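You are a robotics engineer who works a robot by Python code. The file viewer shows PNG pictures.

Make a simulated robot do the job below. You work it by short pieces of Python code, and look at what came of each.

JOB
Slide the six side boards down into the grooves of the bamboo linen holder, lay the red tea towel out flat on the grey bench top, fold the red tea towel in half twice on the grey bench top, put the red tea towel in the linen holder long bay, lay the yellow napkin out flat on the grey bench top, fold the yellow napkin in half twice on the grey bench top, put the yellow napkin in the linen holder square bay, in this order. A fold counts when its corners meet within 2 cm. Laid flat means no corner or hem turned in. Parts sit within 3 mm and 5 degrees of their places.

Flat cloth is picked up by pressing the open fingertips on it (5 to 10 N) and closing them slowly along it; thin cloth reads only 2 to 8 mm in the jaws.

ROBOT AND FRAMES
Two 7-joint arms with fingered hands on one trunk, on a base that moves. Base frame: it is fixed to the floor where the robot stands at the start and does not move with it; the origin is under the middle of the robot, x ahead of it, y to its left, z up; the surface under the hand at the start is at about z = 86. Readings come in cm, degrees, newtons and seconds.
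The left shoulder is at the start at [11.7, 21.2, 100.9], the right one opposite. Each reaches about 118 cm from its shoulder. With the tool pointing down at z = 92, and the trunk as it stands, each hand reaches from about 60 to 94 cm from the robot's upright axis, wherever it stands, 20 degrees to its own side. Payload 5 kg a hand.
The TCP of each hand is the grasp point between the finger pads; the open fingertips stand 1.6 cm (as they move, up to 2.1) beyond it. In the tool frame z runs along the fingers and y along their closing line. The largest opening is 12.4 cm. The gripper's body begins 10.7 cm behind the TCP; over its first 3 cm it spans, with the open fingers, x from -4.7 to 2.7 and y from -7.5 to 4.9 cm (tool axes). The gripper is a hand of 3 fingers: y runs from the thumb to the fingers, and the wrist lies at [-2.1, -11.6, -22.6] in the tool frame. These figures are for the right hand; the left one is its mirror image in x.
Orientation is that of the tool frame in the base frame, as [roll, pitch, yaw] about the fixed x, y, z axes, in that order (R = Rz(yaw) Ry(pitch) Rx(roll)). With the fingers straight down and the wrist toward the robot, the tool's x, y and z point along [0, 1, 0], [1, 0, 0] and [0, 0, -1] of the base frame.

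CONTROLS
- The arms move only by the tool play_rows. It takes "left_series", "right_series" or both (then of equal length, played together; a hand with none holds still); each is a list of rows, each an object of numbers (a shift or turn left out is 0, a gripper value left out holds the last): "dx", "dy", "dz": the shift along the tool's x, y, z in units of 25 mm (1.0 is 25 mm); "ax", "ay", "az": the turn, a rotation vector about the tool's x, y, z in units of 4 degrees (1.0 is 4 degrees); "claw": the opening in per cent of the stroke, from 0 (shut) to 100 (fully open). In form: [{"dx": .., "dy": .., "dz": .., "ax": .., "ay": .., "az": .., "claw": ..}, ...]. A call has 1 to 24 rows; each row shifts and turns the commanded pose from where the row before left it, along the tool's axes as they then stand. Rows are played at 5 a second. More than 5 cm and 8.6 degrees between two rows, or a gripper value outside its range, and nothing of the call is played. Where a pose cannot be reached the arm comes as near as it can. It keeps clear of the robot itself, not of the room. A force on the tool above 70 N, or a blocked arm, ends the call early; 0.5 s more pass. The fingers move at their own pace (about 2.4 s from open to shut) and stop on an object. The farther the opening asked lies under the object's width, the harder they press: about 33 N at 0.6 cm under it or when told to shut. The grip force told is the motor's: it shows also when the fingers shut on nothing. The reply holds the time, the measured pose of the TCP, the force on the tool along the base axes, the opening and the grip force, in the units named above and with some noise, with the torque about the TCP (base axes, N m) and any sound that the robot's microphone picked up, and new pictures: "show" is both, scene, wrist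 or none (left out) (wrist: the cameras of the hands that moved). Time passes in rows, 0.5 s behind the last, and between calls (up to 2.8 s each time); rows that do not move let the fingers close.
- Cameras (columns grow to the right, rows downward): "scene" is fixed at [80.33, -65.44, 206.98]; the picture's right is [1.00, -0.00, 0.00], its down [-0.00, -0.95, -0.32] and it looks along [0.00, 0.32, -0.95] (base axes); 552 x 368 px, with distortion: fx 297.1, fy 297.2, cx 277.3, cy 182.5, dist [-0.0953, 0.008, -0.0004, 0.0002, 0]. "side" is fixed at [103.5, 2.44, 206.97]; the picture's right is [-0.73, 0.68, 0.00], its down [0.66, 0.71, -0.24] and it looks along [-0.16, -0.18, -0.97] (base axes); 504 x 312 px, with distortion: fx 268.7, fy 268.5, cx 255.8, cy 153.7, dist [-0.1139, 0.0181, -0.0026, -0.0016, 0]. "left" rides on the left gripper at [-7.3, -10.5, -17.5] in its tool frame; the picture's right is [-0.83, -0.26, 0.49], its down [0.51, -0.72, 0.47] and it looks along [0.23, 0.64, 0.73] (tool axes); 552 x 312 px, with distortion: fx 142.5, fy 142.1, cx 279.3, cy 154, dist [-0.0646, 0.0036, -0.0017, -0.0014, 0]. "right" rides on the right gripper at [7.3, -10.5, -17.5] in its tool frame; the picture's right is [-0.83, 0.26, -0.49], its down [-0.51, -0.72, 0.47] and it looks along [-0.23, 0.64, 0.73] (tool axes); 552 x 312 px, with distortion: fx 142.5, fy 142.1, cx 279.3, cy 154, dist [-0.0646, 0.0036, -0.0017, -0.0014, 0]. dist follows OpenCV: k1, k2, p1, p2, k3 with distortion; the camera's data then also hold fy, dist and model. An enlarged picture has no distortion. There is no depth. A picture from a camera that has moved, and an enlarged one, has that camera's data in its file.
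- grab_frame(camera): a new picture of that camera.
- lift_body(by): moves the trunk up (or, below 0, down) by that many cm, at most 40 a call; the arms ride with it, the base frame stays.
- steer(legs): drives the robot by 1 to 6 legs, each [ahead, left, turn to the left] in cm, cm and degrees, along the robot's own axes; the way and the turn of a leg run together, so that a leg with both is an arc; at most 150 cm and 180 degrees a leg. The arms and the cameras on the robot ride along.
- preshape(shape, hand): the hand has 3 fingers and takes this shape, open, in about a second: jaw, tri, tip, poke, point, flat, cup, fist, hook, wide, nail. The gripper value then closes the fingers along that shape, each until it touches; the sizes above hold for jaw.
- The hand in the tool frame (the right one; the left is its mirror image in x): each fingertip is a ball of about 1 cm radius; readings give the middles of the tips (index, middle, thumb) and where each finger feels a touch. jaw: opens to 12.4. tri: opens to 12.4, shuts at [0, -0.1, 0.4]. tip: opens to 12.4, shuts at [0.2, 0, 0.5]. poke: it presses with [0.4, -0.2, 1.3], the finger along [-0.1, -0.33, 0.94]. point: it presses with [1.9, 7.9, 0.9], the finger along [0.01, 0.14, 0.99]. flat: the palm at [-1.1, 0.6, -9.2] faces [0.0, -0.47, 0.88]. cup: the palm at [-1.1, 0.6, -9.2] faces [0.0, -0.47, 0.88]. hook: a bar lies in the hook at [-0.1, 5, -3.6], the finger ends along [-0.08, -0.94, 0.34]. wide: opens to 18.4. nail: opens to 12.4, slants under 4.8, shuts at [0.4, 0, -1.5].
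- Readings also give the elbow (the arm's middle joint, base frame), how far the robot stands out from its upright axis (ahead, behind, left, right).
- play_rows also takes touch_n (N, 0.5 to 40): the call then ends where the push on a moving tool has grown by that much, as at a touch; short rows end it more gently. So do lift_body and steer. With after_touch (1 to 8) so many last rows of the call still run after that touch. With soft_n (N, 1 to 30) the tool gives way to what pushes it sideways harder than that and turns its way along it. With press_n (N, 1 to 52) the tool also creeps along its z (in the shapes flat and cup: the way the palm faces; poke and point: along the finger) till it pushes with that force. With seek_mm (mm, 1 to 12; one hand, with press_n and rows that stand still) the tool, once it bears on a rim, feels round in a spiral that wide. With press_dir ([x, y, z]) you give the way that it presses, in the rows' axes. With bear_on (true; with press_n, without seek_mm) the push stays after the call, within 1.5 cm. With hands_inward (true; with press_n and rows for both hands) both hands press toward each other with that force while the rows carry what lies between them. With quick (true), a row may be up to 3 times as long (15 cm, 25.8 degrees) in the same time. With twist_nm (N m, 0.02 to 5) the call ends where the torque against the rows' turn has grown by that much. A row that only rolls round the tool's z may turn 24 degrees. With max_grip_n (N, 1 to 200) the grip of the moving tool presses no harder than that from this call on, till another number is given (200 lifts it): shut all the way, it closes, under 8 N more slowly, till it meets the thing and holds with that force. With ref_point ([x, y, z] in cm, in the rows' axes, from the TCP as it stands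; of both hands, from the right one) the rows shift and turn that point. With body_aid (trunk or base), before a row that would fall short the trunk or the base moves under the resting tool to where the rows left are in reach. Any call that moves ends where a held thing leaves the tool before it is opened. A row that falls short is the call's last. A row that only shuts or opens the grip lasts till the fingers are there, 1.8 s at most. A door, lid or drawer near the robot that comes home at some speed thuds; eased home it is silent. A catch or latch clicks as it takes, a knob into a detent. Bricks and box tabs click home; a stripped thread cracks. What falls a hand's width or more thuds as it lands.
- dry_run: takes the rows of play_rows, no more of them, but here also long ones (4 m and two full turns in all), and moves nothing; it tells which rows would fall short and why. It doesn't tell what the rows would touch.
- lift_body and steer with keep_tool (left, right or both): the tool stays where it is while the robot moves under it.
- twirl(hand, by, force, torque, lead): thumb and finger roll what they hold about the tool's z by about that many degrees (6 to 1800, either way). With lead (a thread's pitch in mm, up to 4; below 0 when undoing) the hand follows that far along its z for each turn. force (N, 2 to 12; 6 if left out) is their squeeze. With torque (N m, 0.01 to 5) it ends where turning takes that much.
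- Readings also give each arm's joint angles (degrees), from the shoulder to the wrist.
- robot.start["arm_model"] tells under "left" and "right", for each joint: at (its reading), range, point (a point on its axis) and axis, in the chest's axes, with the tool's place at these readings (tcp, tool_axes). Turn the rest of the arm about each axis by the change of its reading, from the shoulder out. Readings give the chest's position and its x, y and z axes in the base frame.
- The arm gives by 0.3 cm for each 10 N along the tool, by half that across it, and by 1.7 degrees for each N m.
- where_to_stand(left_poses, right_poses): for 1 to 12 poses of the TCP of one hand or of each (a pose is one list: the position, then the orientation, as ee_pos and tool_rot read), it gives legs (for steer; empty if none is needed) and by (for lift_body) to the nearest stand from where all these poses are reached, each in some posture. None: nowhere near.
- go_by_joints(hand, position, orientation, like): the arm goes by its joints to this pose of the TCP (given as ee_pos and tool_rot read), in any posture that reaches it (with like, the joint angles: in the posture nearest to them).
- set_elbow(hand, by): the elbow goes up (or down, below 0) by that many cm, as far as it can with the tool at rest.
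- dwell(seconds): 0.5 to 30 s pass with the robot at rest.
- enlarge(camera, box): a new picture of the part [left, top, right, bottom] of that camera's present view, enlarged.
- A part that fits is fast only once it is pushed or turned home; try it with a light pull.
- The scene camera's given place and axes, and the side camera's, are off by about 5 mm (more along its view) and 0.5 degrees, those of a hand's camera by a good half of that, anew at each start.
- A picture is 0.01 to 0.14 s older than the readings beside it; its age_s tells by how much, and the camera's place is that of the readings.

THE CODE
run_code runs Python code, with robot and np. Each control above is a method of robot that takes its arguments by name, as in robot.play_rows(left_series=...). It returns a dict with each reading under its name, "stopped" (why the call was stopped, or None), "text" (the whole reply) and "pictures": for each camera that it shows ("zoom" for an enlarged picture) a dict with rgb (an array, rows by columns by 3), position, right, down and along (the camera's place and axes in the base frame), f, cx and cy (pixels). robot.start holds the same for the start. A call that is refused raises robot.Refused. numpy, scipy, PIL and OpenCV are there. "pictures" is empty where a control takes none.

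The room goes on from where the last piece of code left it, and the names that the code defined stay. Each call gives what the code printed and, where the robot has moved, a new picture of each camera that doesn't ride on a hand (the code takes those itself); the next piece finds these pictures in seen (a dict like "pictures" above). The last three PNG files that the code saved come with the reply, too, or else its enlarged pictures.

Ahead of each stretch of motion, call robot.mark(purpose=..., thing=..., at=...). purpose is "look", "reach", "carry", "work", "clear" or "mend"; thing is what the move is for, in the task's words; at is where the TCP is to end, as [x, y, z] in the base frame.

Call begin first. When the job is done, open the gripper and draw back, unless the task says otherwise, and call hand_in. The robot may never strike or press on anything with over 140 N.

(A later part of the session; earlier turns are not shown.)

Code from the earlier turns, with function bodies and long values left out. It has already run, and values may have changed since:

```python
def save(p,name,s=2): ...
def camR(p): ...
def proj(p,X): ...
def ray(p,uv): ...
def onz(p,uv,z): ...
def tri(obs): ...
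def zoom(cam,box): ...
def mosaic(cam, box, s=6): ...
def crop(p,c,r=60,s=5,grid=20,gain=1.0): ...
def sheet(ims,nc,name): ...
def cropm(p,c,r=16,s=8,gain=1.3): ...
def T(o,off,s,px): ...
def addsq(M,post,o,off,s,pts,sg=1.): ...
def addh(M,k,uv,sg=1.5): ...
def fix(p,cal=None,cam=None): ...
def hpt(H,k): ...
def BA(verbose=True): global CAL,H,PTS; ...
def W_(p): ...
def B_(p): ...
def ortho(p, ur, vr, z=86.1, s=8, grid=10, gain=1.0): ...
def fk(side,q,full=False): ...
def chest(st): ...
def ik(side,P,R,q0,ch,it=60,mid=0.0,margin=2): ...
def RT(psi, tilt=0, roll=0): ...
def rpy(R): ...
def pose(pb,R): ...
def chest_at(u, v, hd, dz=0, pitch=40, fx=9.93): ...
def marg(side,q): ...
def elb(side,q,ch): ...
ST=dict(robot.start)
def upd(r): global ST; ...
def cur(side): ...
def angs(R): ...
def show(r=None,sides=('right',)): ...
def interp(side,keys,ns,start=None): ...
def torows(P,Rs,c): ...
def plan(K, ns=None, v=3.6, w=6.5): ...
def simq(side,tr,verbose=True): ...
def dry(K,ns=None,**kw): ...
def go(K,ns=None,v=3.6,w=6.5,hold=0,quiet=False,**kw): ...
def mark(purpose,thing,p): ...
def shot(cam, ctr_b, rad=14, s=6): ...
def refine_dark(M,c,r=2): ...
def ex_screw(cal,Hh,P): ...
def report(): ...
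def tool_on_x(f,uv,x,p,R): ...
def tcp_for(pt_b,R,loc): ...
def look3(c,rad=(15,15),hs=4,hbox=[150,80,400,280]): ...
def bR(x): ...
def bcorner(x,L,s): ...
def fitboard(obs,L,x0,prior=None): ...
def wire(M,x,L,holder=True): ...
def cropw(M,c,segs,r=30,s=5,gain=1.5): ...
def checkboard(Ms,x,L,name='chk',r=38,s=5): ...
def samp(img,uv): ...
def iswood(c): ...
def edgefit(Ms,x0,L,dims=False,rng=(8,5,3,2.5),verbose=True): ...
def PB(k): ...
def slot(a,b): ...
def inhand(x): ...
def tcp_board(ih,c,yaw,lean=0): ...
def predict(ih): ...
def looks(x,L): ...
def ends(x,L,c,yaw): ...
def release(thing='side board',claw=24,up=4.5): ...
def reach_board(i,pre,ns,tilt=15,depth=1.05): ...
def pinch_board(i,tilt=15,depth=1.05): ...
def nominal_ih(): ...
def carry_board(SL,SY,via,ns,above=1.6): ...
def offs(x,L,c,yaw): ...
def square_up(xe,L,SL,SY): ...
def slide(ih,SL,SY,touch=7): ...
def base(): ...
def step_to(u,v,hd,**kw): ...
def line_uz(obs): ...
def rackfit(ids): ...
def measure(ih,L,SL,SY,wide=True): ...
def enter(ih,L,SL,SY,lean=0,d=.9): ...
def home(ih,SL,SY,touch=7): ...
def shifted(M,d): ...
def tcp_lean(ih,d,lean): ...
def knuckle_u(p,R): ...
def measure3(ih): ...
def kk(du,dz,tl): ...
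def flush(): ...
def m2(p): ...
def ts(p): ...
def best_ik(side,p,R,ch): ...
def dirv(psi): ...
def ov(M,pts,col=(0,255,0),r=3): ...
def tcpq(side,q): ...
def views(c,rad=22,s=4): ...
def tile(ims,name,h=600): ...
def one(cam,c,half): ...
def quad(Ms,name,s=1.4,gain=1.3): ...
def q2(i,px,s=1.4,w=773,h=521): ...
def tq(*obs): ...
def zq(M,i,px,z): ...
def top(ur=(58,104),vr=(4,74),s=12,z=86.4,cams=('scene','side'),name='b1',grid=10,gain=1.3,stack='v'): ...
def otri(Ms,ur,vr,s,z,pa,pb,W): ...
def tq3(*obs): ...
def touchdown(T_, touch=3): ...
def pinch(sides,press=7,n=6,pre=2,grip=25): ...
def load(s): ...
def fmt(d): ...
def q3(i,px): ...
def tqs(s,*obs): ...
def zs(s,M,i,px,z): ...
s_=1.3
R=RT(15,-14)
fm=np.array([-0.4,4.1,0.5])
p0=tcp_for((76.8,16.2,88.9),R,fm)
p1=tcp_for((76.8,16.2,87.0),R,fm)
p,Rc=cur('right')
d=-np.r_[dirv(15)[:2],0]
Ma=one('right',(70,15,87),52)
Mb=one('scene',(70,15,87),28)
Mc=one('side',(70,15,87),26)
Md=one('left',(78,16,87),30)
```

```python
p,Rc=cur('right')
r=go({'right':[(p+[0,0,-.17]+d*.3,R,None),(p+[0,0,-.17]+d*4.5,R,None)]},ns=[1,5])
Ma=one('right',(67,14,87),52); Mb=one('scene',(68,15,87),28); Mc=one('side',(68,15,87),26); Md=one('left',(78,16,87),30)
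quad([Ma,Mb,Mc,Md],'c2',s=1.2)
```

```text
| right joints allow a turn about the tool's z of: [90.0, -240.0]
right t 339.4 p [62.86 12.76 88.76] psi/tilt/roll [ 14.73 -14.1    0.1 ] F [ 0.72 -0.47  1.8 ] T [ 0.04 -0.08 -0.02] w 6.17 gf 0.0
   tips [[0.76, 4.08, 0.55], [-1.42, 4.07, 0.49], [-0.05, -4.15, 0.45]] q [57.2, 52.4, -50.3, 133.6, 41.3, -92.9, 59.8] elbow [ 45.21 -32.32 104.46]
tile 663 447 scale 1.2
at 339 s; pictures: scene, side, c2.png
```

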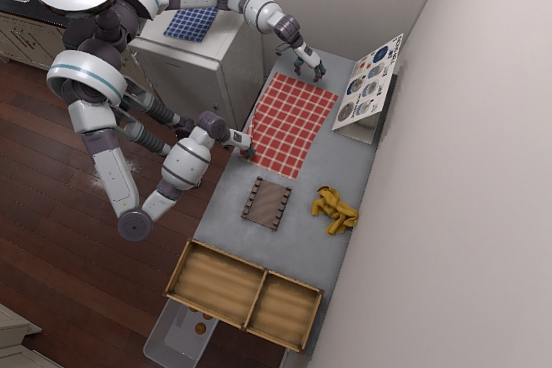

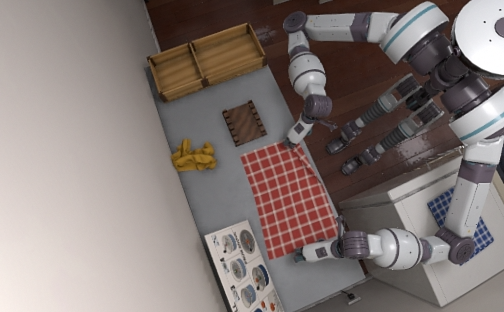

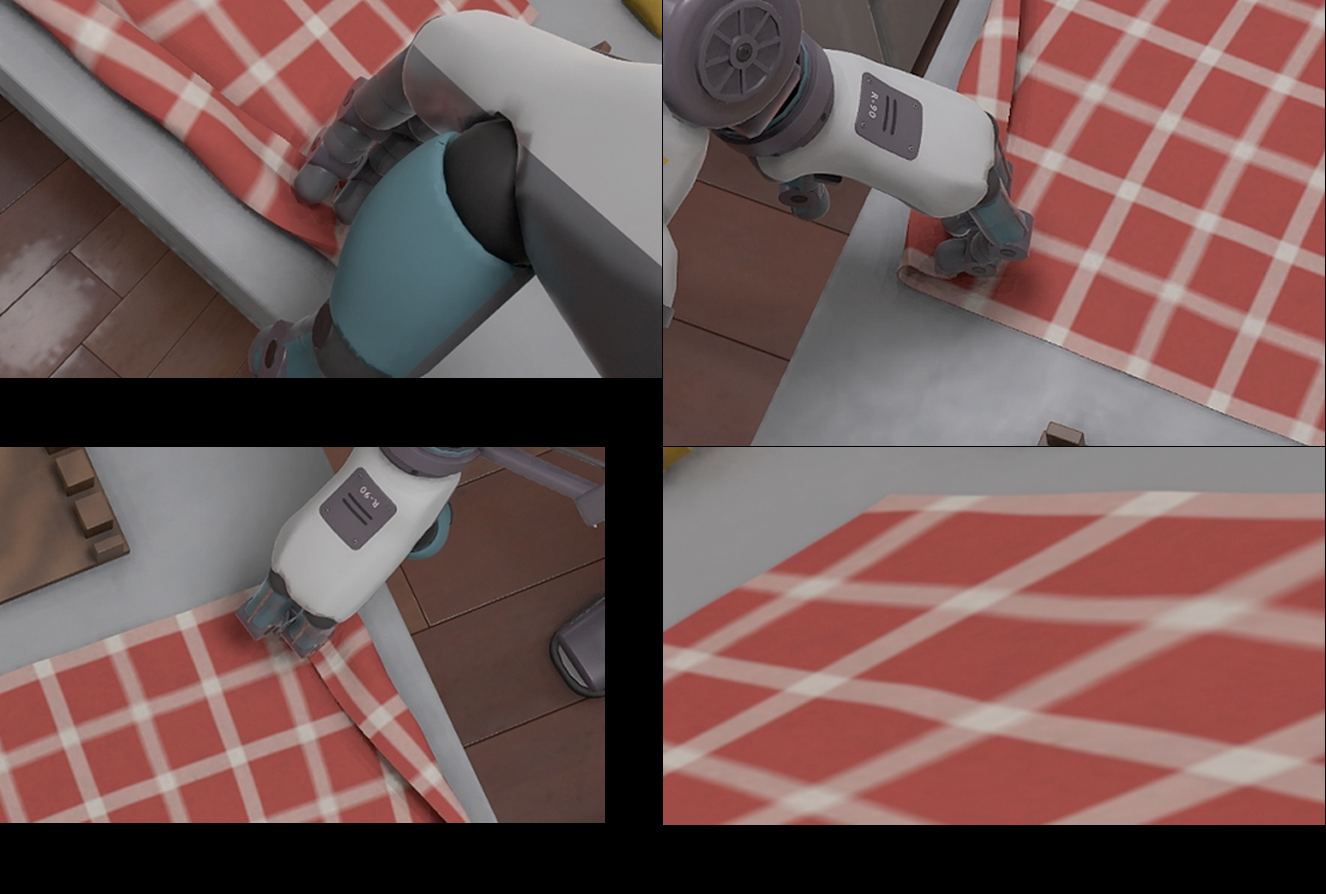

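```python
p,Rc=cur('right')
r=go({'right':[(p+[0,0,.2]+d*.1,R,None),(p+[0,0,.2]+d*5,R,None)]},ns=[1,6])
Ma=one('right',(65,16,87),60); Mb=one('scene',(65,17,87),28); Mc=one('side',(65,17,87),26)
quad([Ma,Mb,Mc],'c2',s=1.2)
```

```text
| right joints allow a turn about the tool's z of: [90.0, -250.0]
right t 341.4 p [57.88 11.56 88.85] psi/tilt/roll [ 14.73 -14.2    0.1 ] F [ 0.67 -0.06  0.3 ] T [-0.01 -0.05  0.  ] w 6.19 gf 0.1
   tips [[0.74, 4.03, 0.51], [-1.42, 4.07, 0.49], [-0.05, -4.15, 0.45]] q [53.8, 55.3, -50.1, 140.1, 40.0, -94.0, 63.2] elbow [ 43.3  -34.17 104.7 ]
tile 663 447 scale 1.2
at 341 s; pictures: scene, side, c2.png
```

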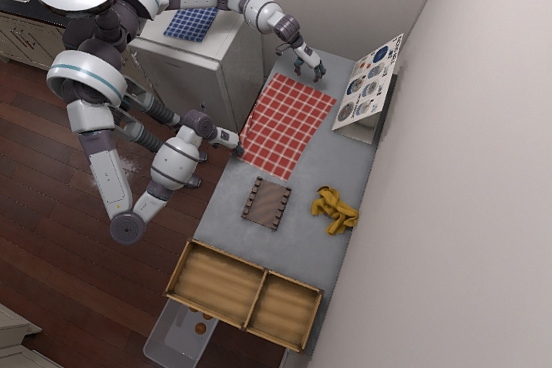

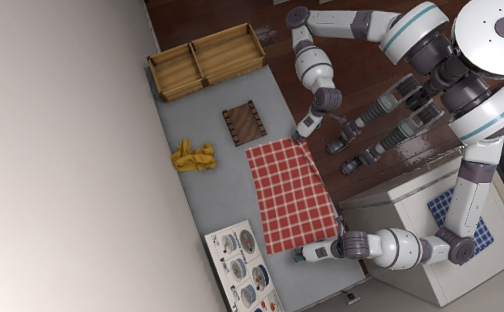

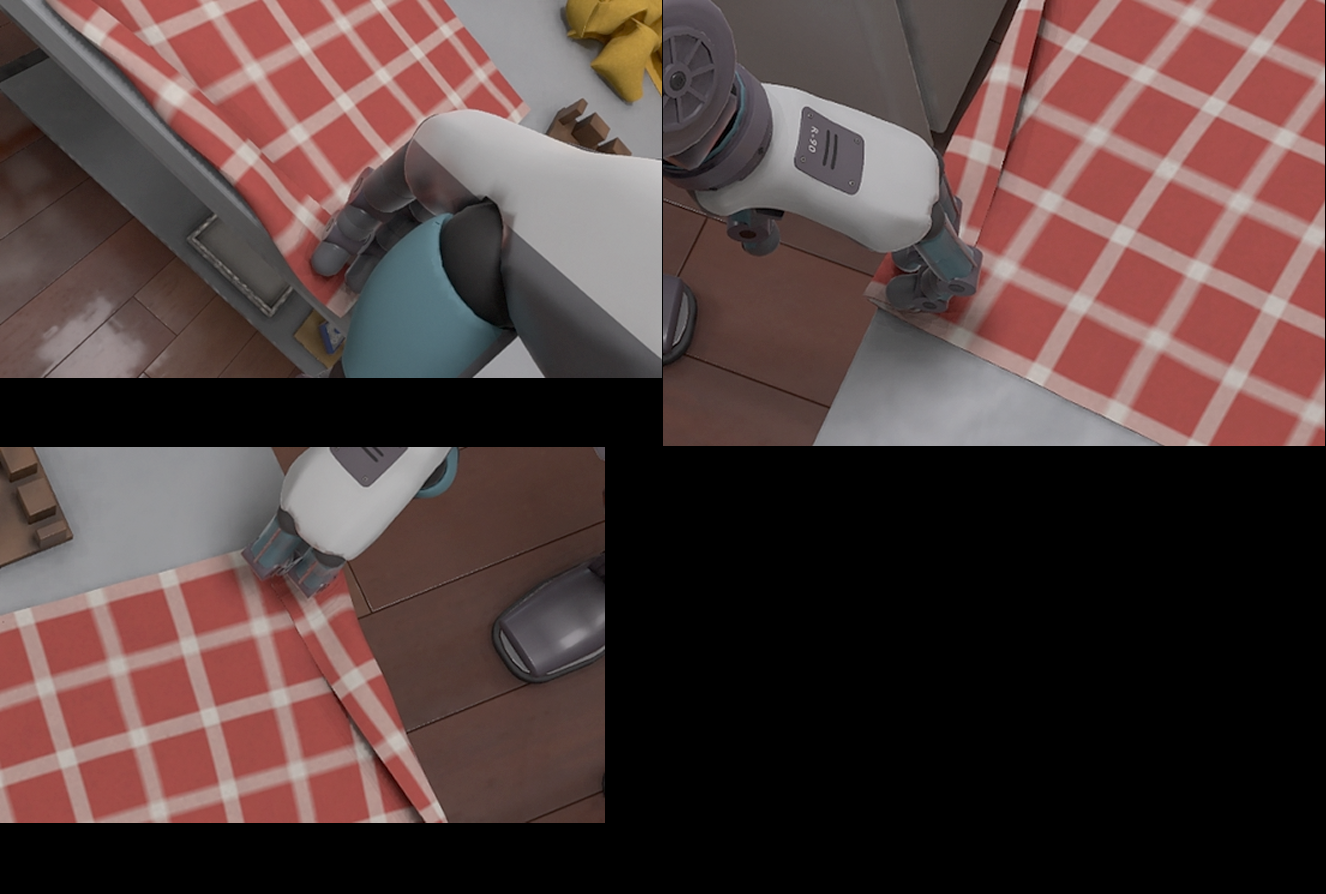

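```python
p,Rc=cur('right'); f0=p+B_(Rc@fm); print(f0)
R2=RT(15,-18);R3=RT(15,-21)
K={'right':[(tcp_for(f0+d*2.0+[0,0,-.05],R2,fm),R2,None),(tcp_for(f0+d*3.8+[0,0,-.9],R3,fm),R3,None)]}
tr,rows,ns=plan(K,[3,3]); simq('right',tr['right'])
r=go(K,ns=[3,3],hold=2)
Ma=one('right',(61,16,86),60); Mb=one('scene',(62,17,87),28); Mc=one('side',(62,17,87),26)
quad([Ma,Mb,Mc],'c2',s=1.2)
```

```text
[61.7  12.15 87.36]
right sim: max err 0.00 min margin 3 elbow zmin 106 end q [ 66.  60. -65. 141.  48. -91.  70.] elbow [ 45.81 -35.86 110.52]
  | right joints allow a turn about the tool's z of: [90.0, -250.0]
right t 343.1 p [54.36 10.49 88.51] psi/tilt/roll [ 14.87 -20.9   -0.64] F [0.65 0.25 0.  ] T [0.03 0.01 0.  ] w 6.16 gf 0.1
   tips [[0.74, 4.03, 0.51], [-1.42, 4.07, 0.49], [-0.05, -4.15, 0.45]] q [53.2, 55.6, -50.0, 141.2, 45.5, -97.7, 63.8] elbow [ 42.96 -34.35 104.39]
tile 663 447 scale 1.2
at 343 s; pictures: scene, side, c2.png
```

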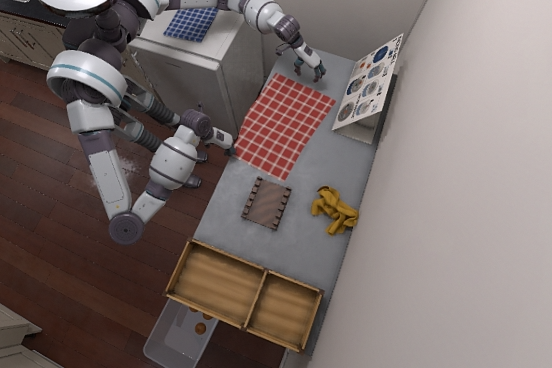

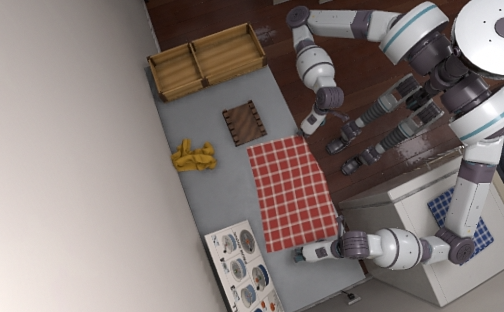

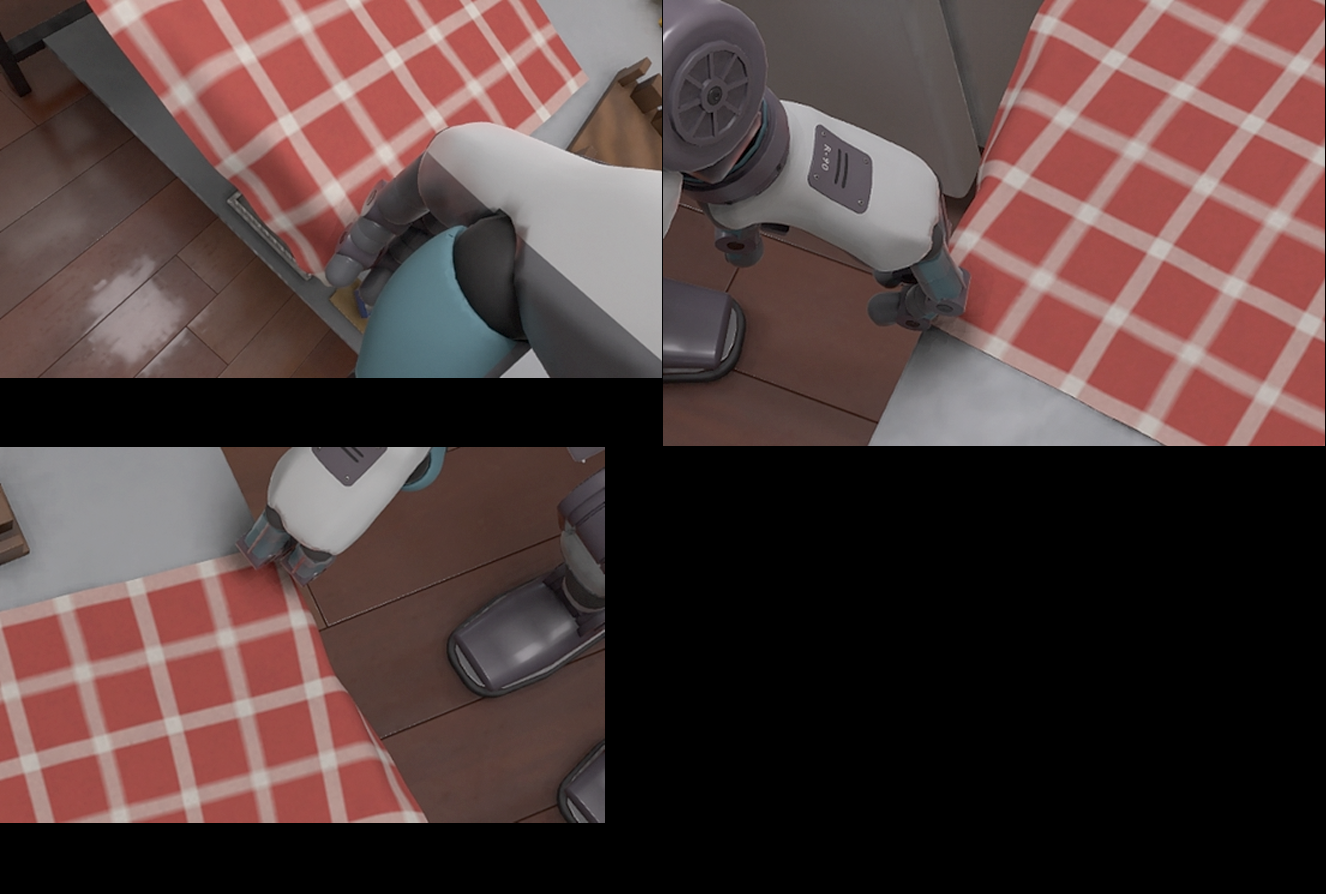

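```python
Ms=top((56,104),(0,68),s=10,stack='h',name='c1')
```

```text
at 345 s; pictures: c1.png
```

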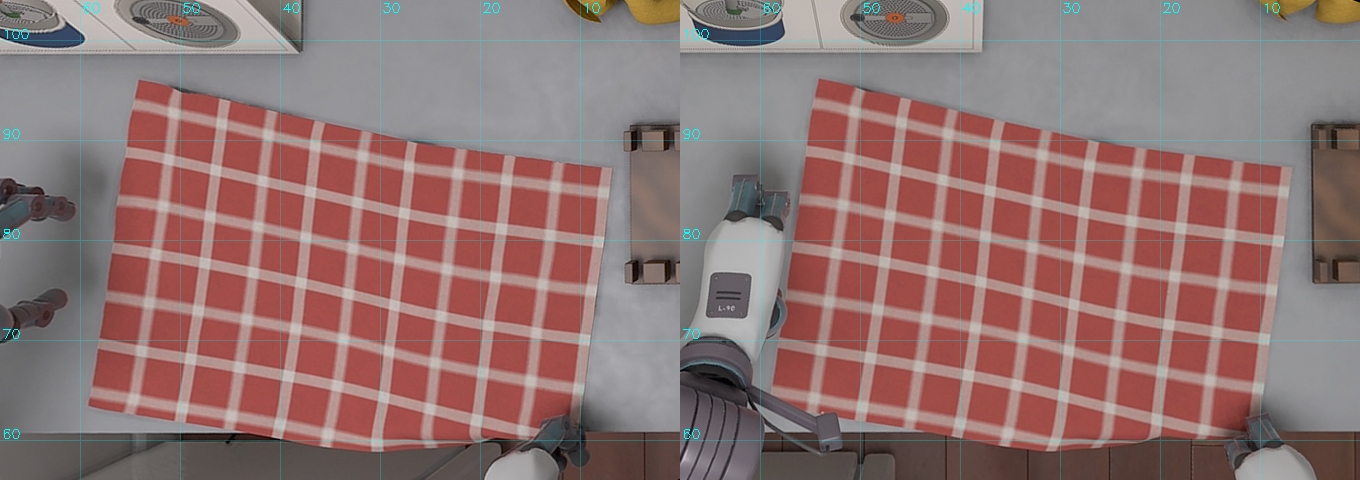

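```python
p,Rc=cur('right')
Ra=RT(8,-8); Rb=RT(17,-8)
pa=tcp_for((85.0,10.6,87.0),Ra,fm); 
mark('mend','red tea towel',tcp_for((94.4,15.6,87.3),Rb,fm))
r=go({'right':[(p+[-0.3,0,4.5],RT(15,-19),None),((68,10.3,93.5),RT(12,-13),None),(pa+[0,0,2.2],Ra,None)]},ns=[3,5,6],quiet=True)
r=go({'right':[(pa,Ra,None)]},ns=[5],touch_n=2.5,quiet=True); show(r,('right',))
p,Rc=cur('right'); f0=p+B_(Rc@fm); print(f0)
dn=(Ra.T@np.array([0,0,-1.])).tolist()
r=go({'right':[(tcp_for(f0+[9.4,5.0,0],Rb,fm),Rb,None)]},ns=[12],press_n=3,press_dir=dn)
Ms=top((56,104),(0,68),s=10,stack='h',name='c1')
g=robot.grab_frame(camera='right')['pictures']['right']; quad([g,one('right',(65,12,86.4),50)],'c2',s=1.2)
```

```text
| right joints allow a turn about the tool's z of: [110.0, -220.0]
right t 356.9 p [80.98 10.71 88.44] psi/tilt/roll [ 8.23 -8.1   0.2 ] F [ 0.48 -0.14  0.3 ] T [-0.03 -0.    0.01] w 6.16 gf 0.0
   tips [[0.74, 4.03, 0.51], [-1.42, 4.07, 0.49], [-0.05, -4.15, 0.45]] q [63.1, 48.0, -47.5, 112.4, 39.1, -84.0, 51.2] elbow [ 48.97 -29.06 104.46]
[84.98 10.88 87.37]
  | right joints allow a turn about the tool's z of: [140.0, -190.0]
right t 359.8 p [90.49 15.2  88.19] psi/tilt/roll [16.84 -7.4   0.3 ] F [-0.43 -0.27  1.9 ] T [-0.02 -0.08 -0.02] w 6.2 gf 0.1
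   tips [[0.83, 4.07, 0.46], [-1.42, 4.07, 0.49], [-0.05, -4.15, 0.45]] q [70.3, 39.0, -49.0, 95.4, 41.9, -78.1, 35.8] elbow [ 54.07 -22.06 104.42]
tile 663 447 scale 1.2
at 360 s; pictures: scene, side, c1.png, c2.png
```

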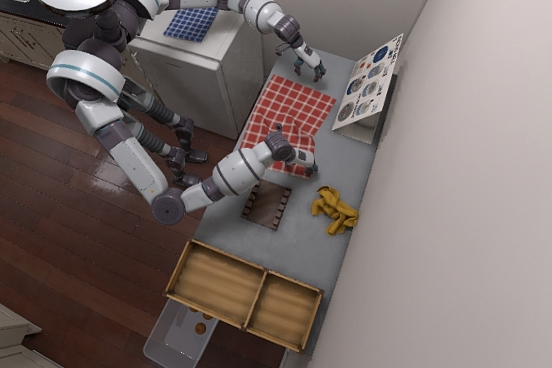

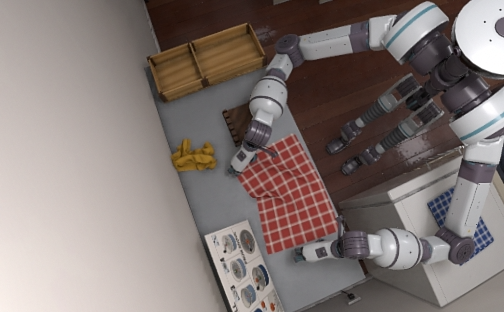

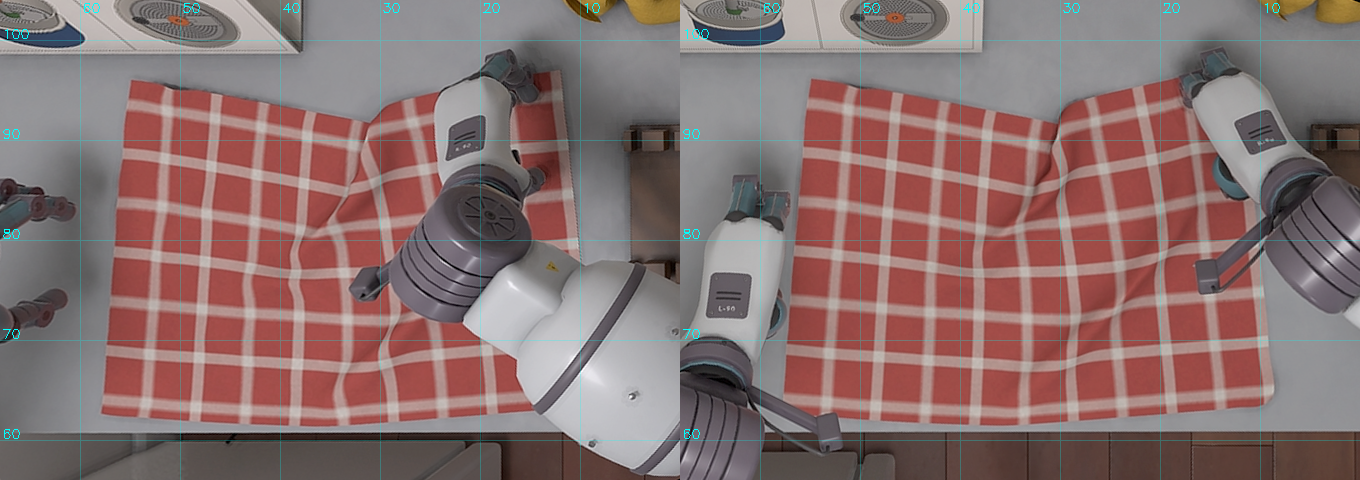

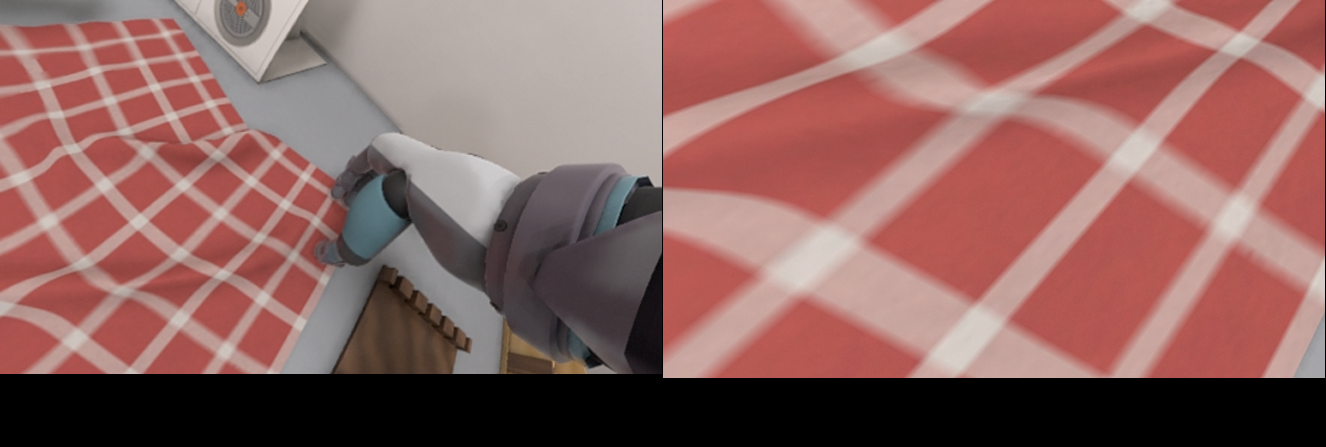

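```python
Ma=one('side',(64,9.5,86.4),13); Mb=one('scene',(64,9.5,86.4),15); Mc=one('side',(63,57.5,86.4),13); Md=one('right',(90,32,87),50)
quad([Ma,Mb,Mc,Md],'c2',s=1.2)
```

```text
tile 663 447 scale 1.2
at 360 s; pictures: c2.png
```

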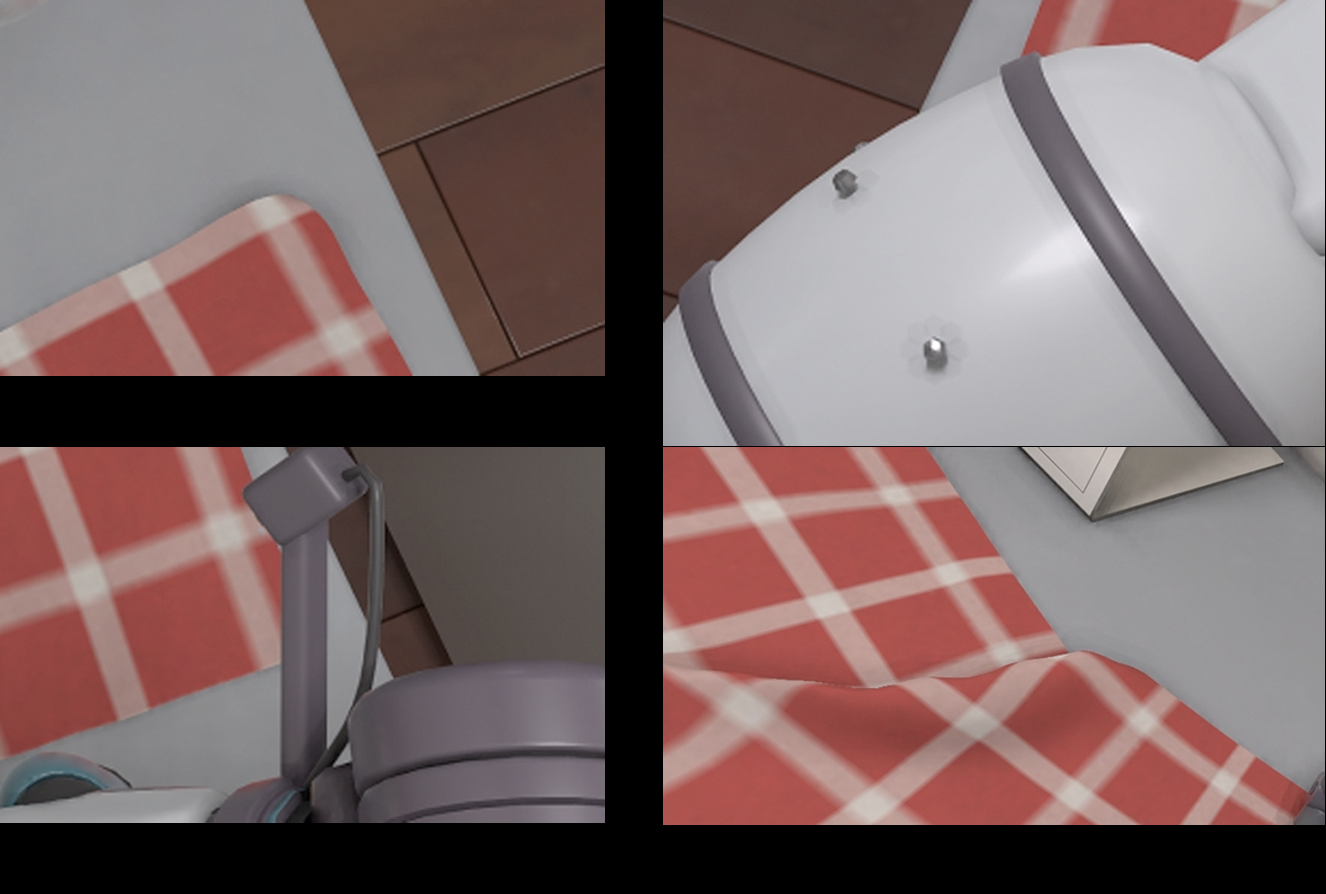

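```python
fl=np.array([0.4,4.1,0.5]); La=RT(-12,-8); Lb=RT(-4,-8)
pa=tcp_for((93.4,51.3,87.0),La,fl)
mark('mend','red tea towel',tcp_for((93.9,54.8,87.3),Lb,fl))
r=go({'left':[(pa+[0,0,2.2],La,None)]},ns=[6],quiet=True)
r=go({'left':[(pa,La,None)]},ns=[5],touch_n=2.5,quiet=True); show(r,('left',))
p,Rc=cur('left'); f1=p+B_(Rc@fl); p,Rc=cur('right'); f0=p+B_(Rc@fm); print(f1,f0)
Rb=RT(11,-8); dn=(La.T@np.array([0,0,-1.])).tolist()
r=go({'left':[(tcp_for(f1+[0.6,3.6,0],Lb,fl),Lb,None)],'right':[(tcp_for(f0+[0,-2.3,0],Rb,fm),Rb,None)]},ns=[7],press_n=3,press_dir=dn)
Ms=top((56,104),(0,68),s=10,stack='h',name='c1')
Ma=one('left',(64,9.5,86.4),26);Mb=one('left',(80,30,86.4),70); quad([Ma,Mb],'c2',s=1.2)
```

```text
STOPPED: stopped in row 5 (left hand): the force on the tool changed by as much as was asked; the commanded pose now lies on the row's line, as far along as the tool got
  | left joints allow a turn about the tool's z of: [90.0, -90.0]
  | stopped in row 5 (left hand): the force on the tool changed by as much as was asked; the commanded pose now lies on the row's line, as far along as the tool got
left t 363.4 p [89.54 51.62 88.23] psi/tilt/roll [-11.83  -8.    -0.2 ] F [-0.55  0.32  0.6 ] T [ 0.   -0.01  0.  ] w 6.29 gf 0.0
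   tips [[-0.84, 4.07, 0.51], [1.66, 4.05, 0.48], [-0.01, -4.19, 0.46]] q [75.7, 31.5, -49.4, 80.9, 50.3, -73.0, 11.6] elbow [ 40.59  70.   105.54]
[93.53 51.2  87.16] [94.49 16.01 87.17]
  | left joints allow a turn about the tool's z of: [90.0, -90.0]
  | right joints allow a turn about the tool's z of: [140.0, -190.0]
left t 365.2 p [89.97 54.69 88.14] psi/tilt/roll [-4.5 -7.8  0. ] F [-0.76  0.57  2.7 ] T [-0.01 -0.11 -0.04] w 6.16 gf 0.0
   tips [[-0.95, 3.98, 0.48], [1.45, 4.01, 0.52], [-0.01, -4.19, 0.46]] q [75.4, 32.3, -48.3, 79.8, 47.3, -73.3, 17.1] elbow [ 40.14  70.69 105.67]
right t 365.2 p [90.36 13.39 88.15] psi/tilt/roll [11.31 -7.7   0.1 ] F [0.23 1.06 3.3 ] T [ 0.07 -0.08  0.03] w 6.18 gf 0.0
   tips [[0.81, 4.09, 0.55], [-1.42, 4.07, 0.49], [-0.05, -4.15, 0.45]] q [69.3, 40.0, -48.1, 96.4, 40.0, -80.1, 40.6] elbow [ 53.72 -22.96 104.08]
tile 663 447 scale 1.2
at 365 s; pictures: scene, side, c1.png, c2.png
```

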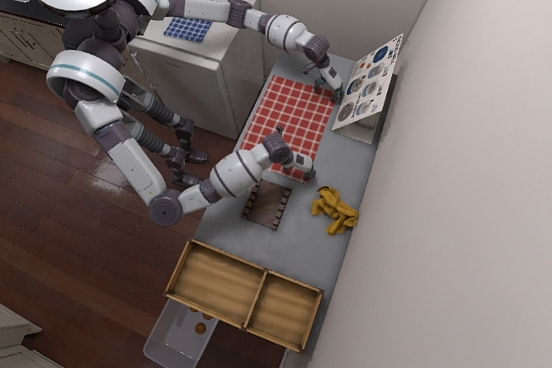

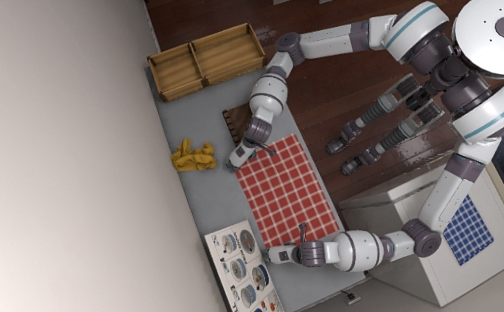

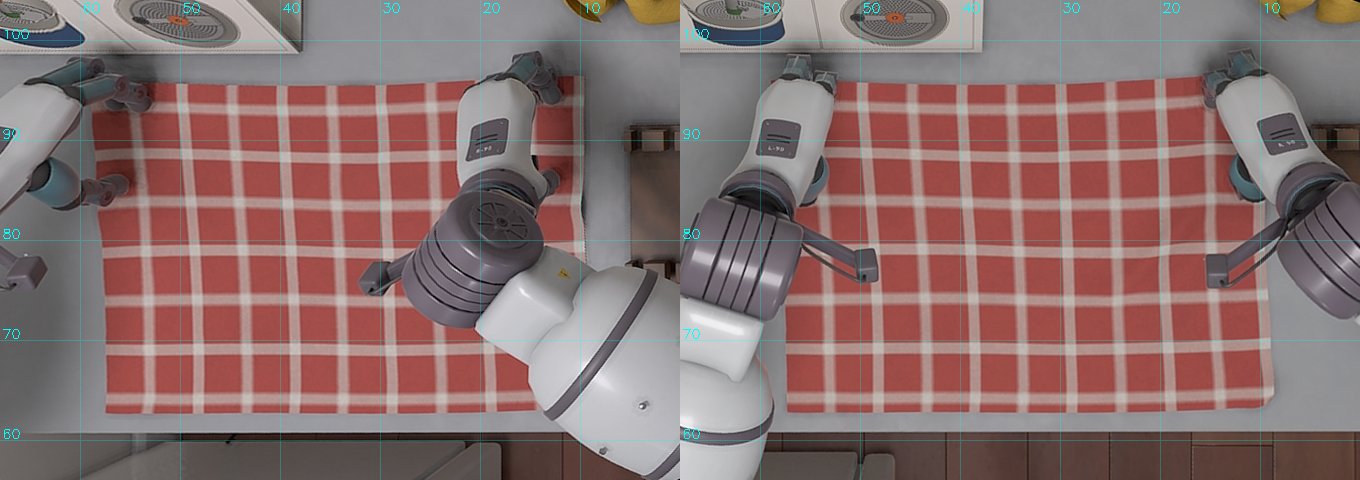

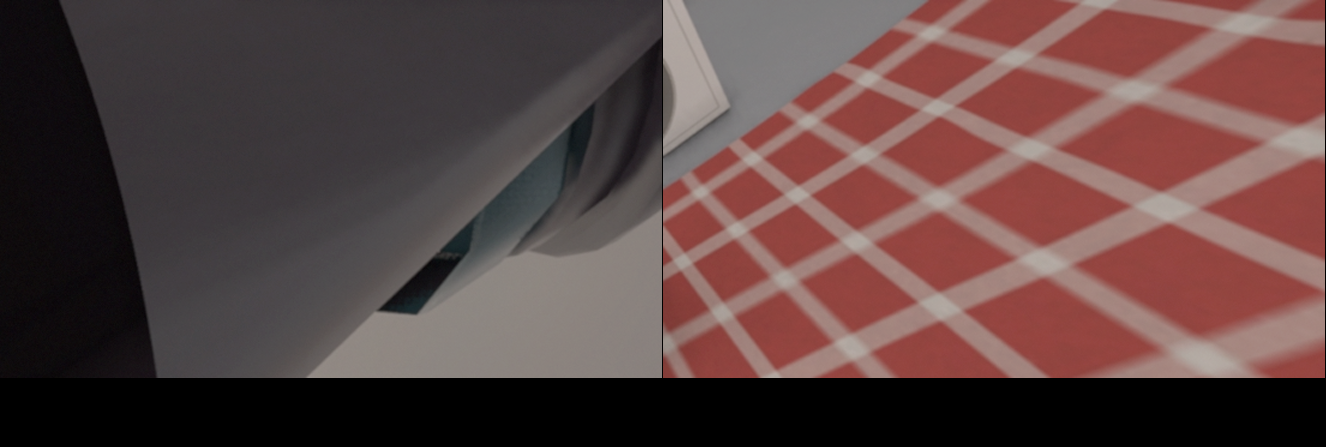

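```python
pl,Rl=cur('left'); pr,Rr=cur('right')
K={'left':[(pl+[0,0,2.6],Rl,None),((85,55,92),RT(-2,-4),None),((79.3,55,91.5),RT(0,0),None)],
   'right':[(pr+[0,0,3],Rr,None),((79,11.5,94),RT(40,6),None),((69,8.5,91.5),RT(72,28),None)]}
dry(K,ns=[2,6,7])
Rk=RT(72,28); print(np.array([69,8.5,91.5])+B_(Rk@np.array([7.3,-10.5,-17.5])),np.array([69,8.5,91.5])+B_(Rk@np.array([-2.1,-11.6,-22.6])))
```

```text
ns [2 6 7]
left sim: max err 0.00 min margin 38 elbow zmin 106 end q [ 73.  50. -56. 106.  45. -68.  38.] elbow [ 30.01  79.87 109.12]
right sim: max err 0.00 min margin 21 elbow zmin 105 end q [ 46.  75. -46. 120. 119. -23. -58.] elbow [ 35.78 -43.9  116.49]
every row is in reach
left fingertips at the last pose, as now bent (base frame): [[97.3, 20.3, 90.9], [98.2, 22.6, 90.9], [90.0, 24.1, 91.0]]
right fingertips at the last pose, as now bent (base frame): [[69.3, -13.5, 93.0], [71.1, -15.0, 92.9], [65.3, -19.7, 89.2]]
[ 56.65  -5.88 102.02] [ 64.55 -11.98 106.01]
at 365 s; pictures: scene, side
```

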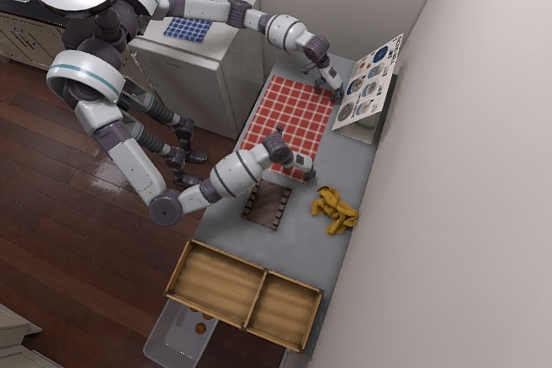

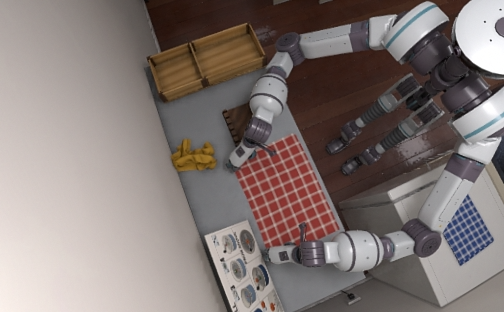

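```python
K['right'][-1]=((68,5,91.3),RT(72,32),None)
mark('mend','red tea towel',(68,5,91.3))
r=go(K,ns=[2,6,8],hold=1)
Ma=one('right',(63.8,9.3,86.5),26); Mb=one('side',(63.8,9.3,86.4),26); Mc=one('scene',(63.8,9.3,86.4),30); Md=one('right',(66,20,86.5),90)
quad([Ma,Mb,Mc,Md],'c2',s=1.3)
```

```text
| left joints allow a turn about the tool's z of: [200.0, -130.0]
  | right joints allow a turn about the tool's z of: [20.0, -160.0]
left t 369.0 p [79.44 55.08 91.49] psi/tilt/roll [ 0.3 -0.1  0.2] F [-1.    0.36  0.8 ] T [0.03 0.03 0.02] w 6.2 gf 0.1
   tips [[-0.95, 3.98, 0.48], [1.49, 4.02, 0.49], [-0.01, -4.19, 0.46]] q [64.9, 44.8, -44.2, 105.5, 41.1, -73.5, 32.5] elbow [ 29.52  77.12 104.1 ]
right t 369.0 p [68.07  4.86 91.38] psi/tilt/roll [71.5 31.9  0. ] F [ 0.17 -0.15 -0.1 ] T [0.01 0.01 0.01] w 6.18 gf 0.1
   tips [[0.78, 3.99, 0.57], [-1.42, 4.07, 0.49], [-0.05, -4.15, 0.45]] q [22.9, 74.9, -23.7, 118.7, 131.2, -26.2, -73.5] elbow [ 31.19 -45.08 115.23]
tile 718 484 scale 1.3
at 369 s; pictures: scene, side, c2.png
```

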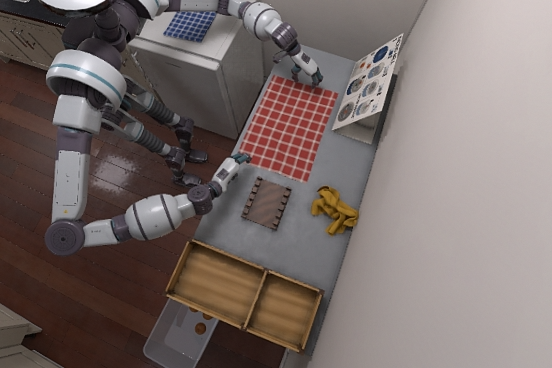

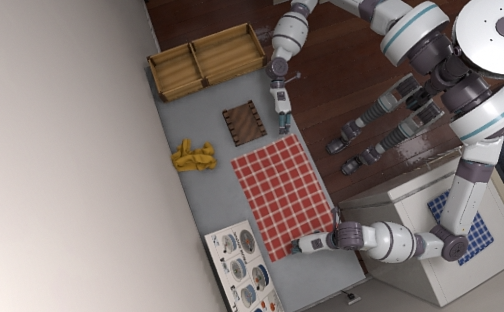

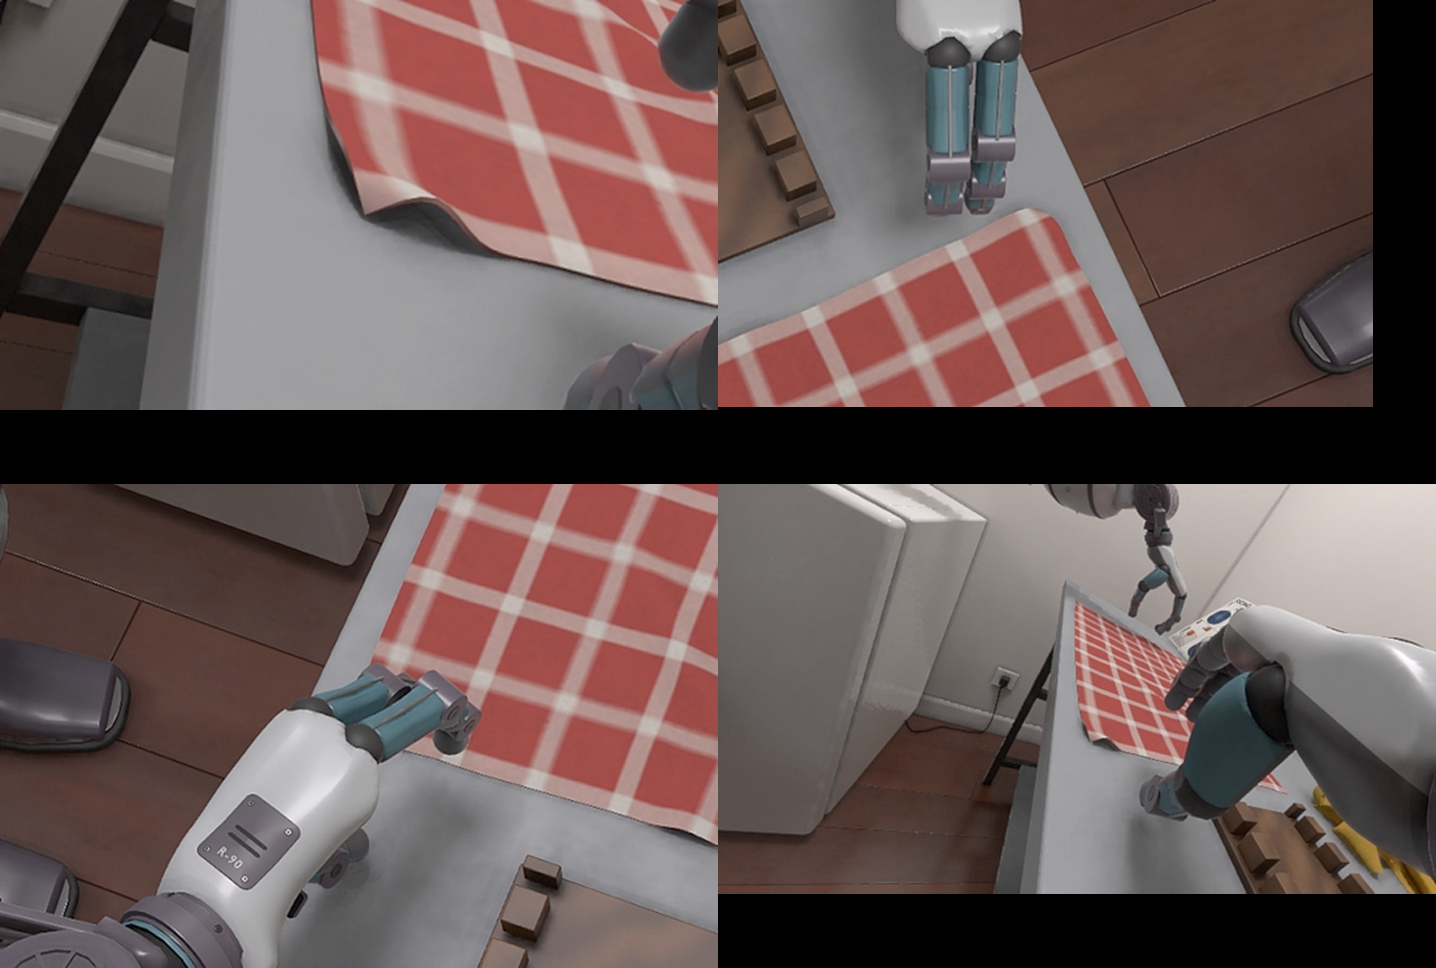

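```python
s_=1.3
print('foot',zs(s_,Ma,0,(365,214),86.3))
print('cross',tqs(s_,(Ma,0,(408,190)),(Mb,1,(1027,218))))
print('hem top',tqs(s_,(Ma,0,(415,197)),(Mb,1,(1023,209))))
print('hem foot',zs(s_,Ma,0,(500,253),86.3),'x2',tqs(s_,(Ma,0,(568,255)),(Mb,1,(958,249))),'x3',tqs(s_,(Ma,0,(378,92)),(Mb,1,(1067,288))))
for px in [(1023,209),(1040,210),(1052,218),(1062,233),(1000,220)]: print(px,zs(s_,Mb,1,px,87.2),zs(s_,Mb,1,px,86.4))
print(zs(s_,Ma,0,(345,165),87.0),zs(s_,Ma,0,(328,120),86.5))
```

```text
foot [63.75  8.84 86.3 ]
cross (array([64.78,  9.47, 86.69]), array([0.17, 0.17]))
hem top (array([64.81,  8.93, 86.94]), array([0.2, 0.2]))
hem foot [67.15  8.8  86.3 ] x2 (array([69.43,  9.57, 86.17]), array([0.1, 0.1])) x3 (array([64.44, 14.22, 86.12]), array([0.1, 0.1]))
(1023, 209) [65.06  8.91 87.2 ] [64.85  8.7  86.4 ]
(1040, 210) [64.12  9.35 87.2 ] [63.91  9.15 86.4 ]
(1052, 218) [63.65 10.09 87.2 ] [63.44  9.9  86.4 ]
(1062, 233) [63.48 11.2  87.2 ] [63.27 11.01 86.4 ]
(1000, 220) [66.64  9.03 87.2 ] [66.44  8.82 86.4 ]
[62.97  9.36 87.  ] [62.88 11.59 86.5 ]
at 369 s; pictures: none, as the robot has not moved
```

```python
R=RT(55,11); tb=np.array([-0.05,-4.15,0.45])
p0=tcp_for((63.4,8.5,88.7),R,tb); p1=tcp_for((64.5,9.9,87.0),R,tb)
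mark('mend','red tea towel',p1)
r=go({'right':[(p0+[0,0,.4],R,None)]},ns=[5],quiet=True)
r=go({'right':[(p1,R,None)]},ns=[5],touch_n=4,quiet=True); show(r,('right',))
dn=(R.T@np.array([0,0,-1.])).tolist()
p,Rc=cur('right'); print(p+B_(Rc@tb))
r=go({'right':[(p+[-.3,-.3,0],R,None)]},ns=[3],press_n=6,press_dir=dn,hold=2,quiet=True)
Ma=one('right',(63.8,9.3,86.5),30)
p,Rc=cur('right')
r=go({'right':[(p+[0.3,0,3.2],R,None)]},ns=[3],hold=1)
Mb=one('right',(63.8,9.3,86.5),30); Mc=one('side',(63.8,9.3,86.4),26); Md=one('scene',(63.8,9.3,86.4),30)
quad([Ma,Mb,Mc,Md],'c2',s=1.2)
```

```text
STOPPED: stopped in row 5 (right hand): the force on the tool changed by as much as was asked; the commanded pose now lies on the row's line, as far along as the tool got
  | right joints allow a turn about the tool's z of: [90.0, -210.0]
  | stopped in row 5 (right hand): the force on the tool changed by as much as was asked; the commanded pose now lies on the row's line, as far along as the tool got
right t 372.7 p [66.7  13.24 88.38] psi/tilt/roll [55.2 10.9  0. ] F [-0.39  0.17  0.6 ] T [-0.02  0.05  0.03] w 6.23 gf 0.1
   tips [[0.78, 3.99, 0.57], [-1.42, 4.07, 0.49], [-0.02, -4.17, 0.46]] q [44.2, 63.9, -42.0, 130.0, 50.2, -45.6, 13.6] elbow [ 37.99 -39.74 108.39]
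[64.46  9.93 87.15]
  | right joints allow a turn about the tool's z of: [90.0, -210.0]
right t 375.3 p [66.99 12.66 91.27] psi/tilt/roll [55.24 11.3  -0.2 ] F [-0.64 -0.57  0.1 ] T [ 0.02 -0.02  0.  ] w 6.31 gf 0.0
   tips [[0.78, 3.99, 0.57], [-1.42, 4.07, 0.49], [0.16, -4.31, 0.42]] q [45.6, 65.4, -40.6, 131.5, 52.8, -46.6, 13.8] elbow [ 37.9  -40.23 109.67]
tile 663 447 scale 1.2
at 375 s; pictures: scene, side, c2.png
```

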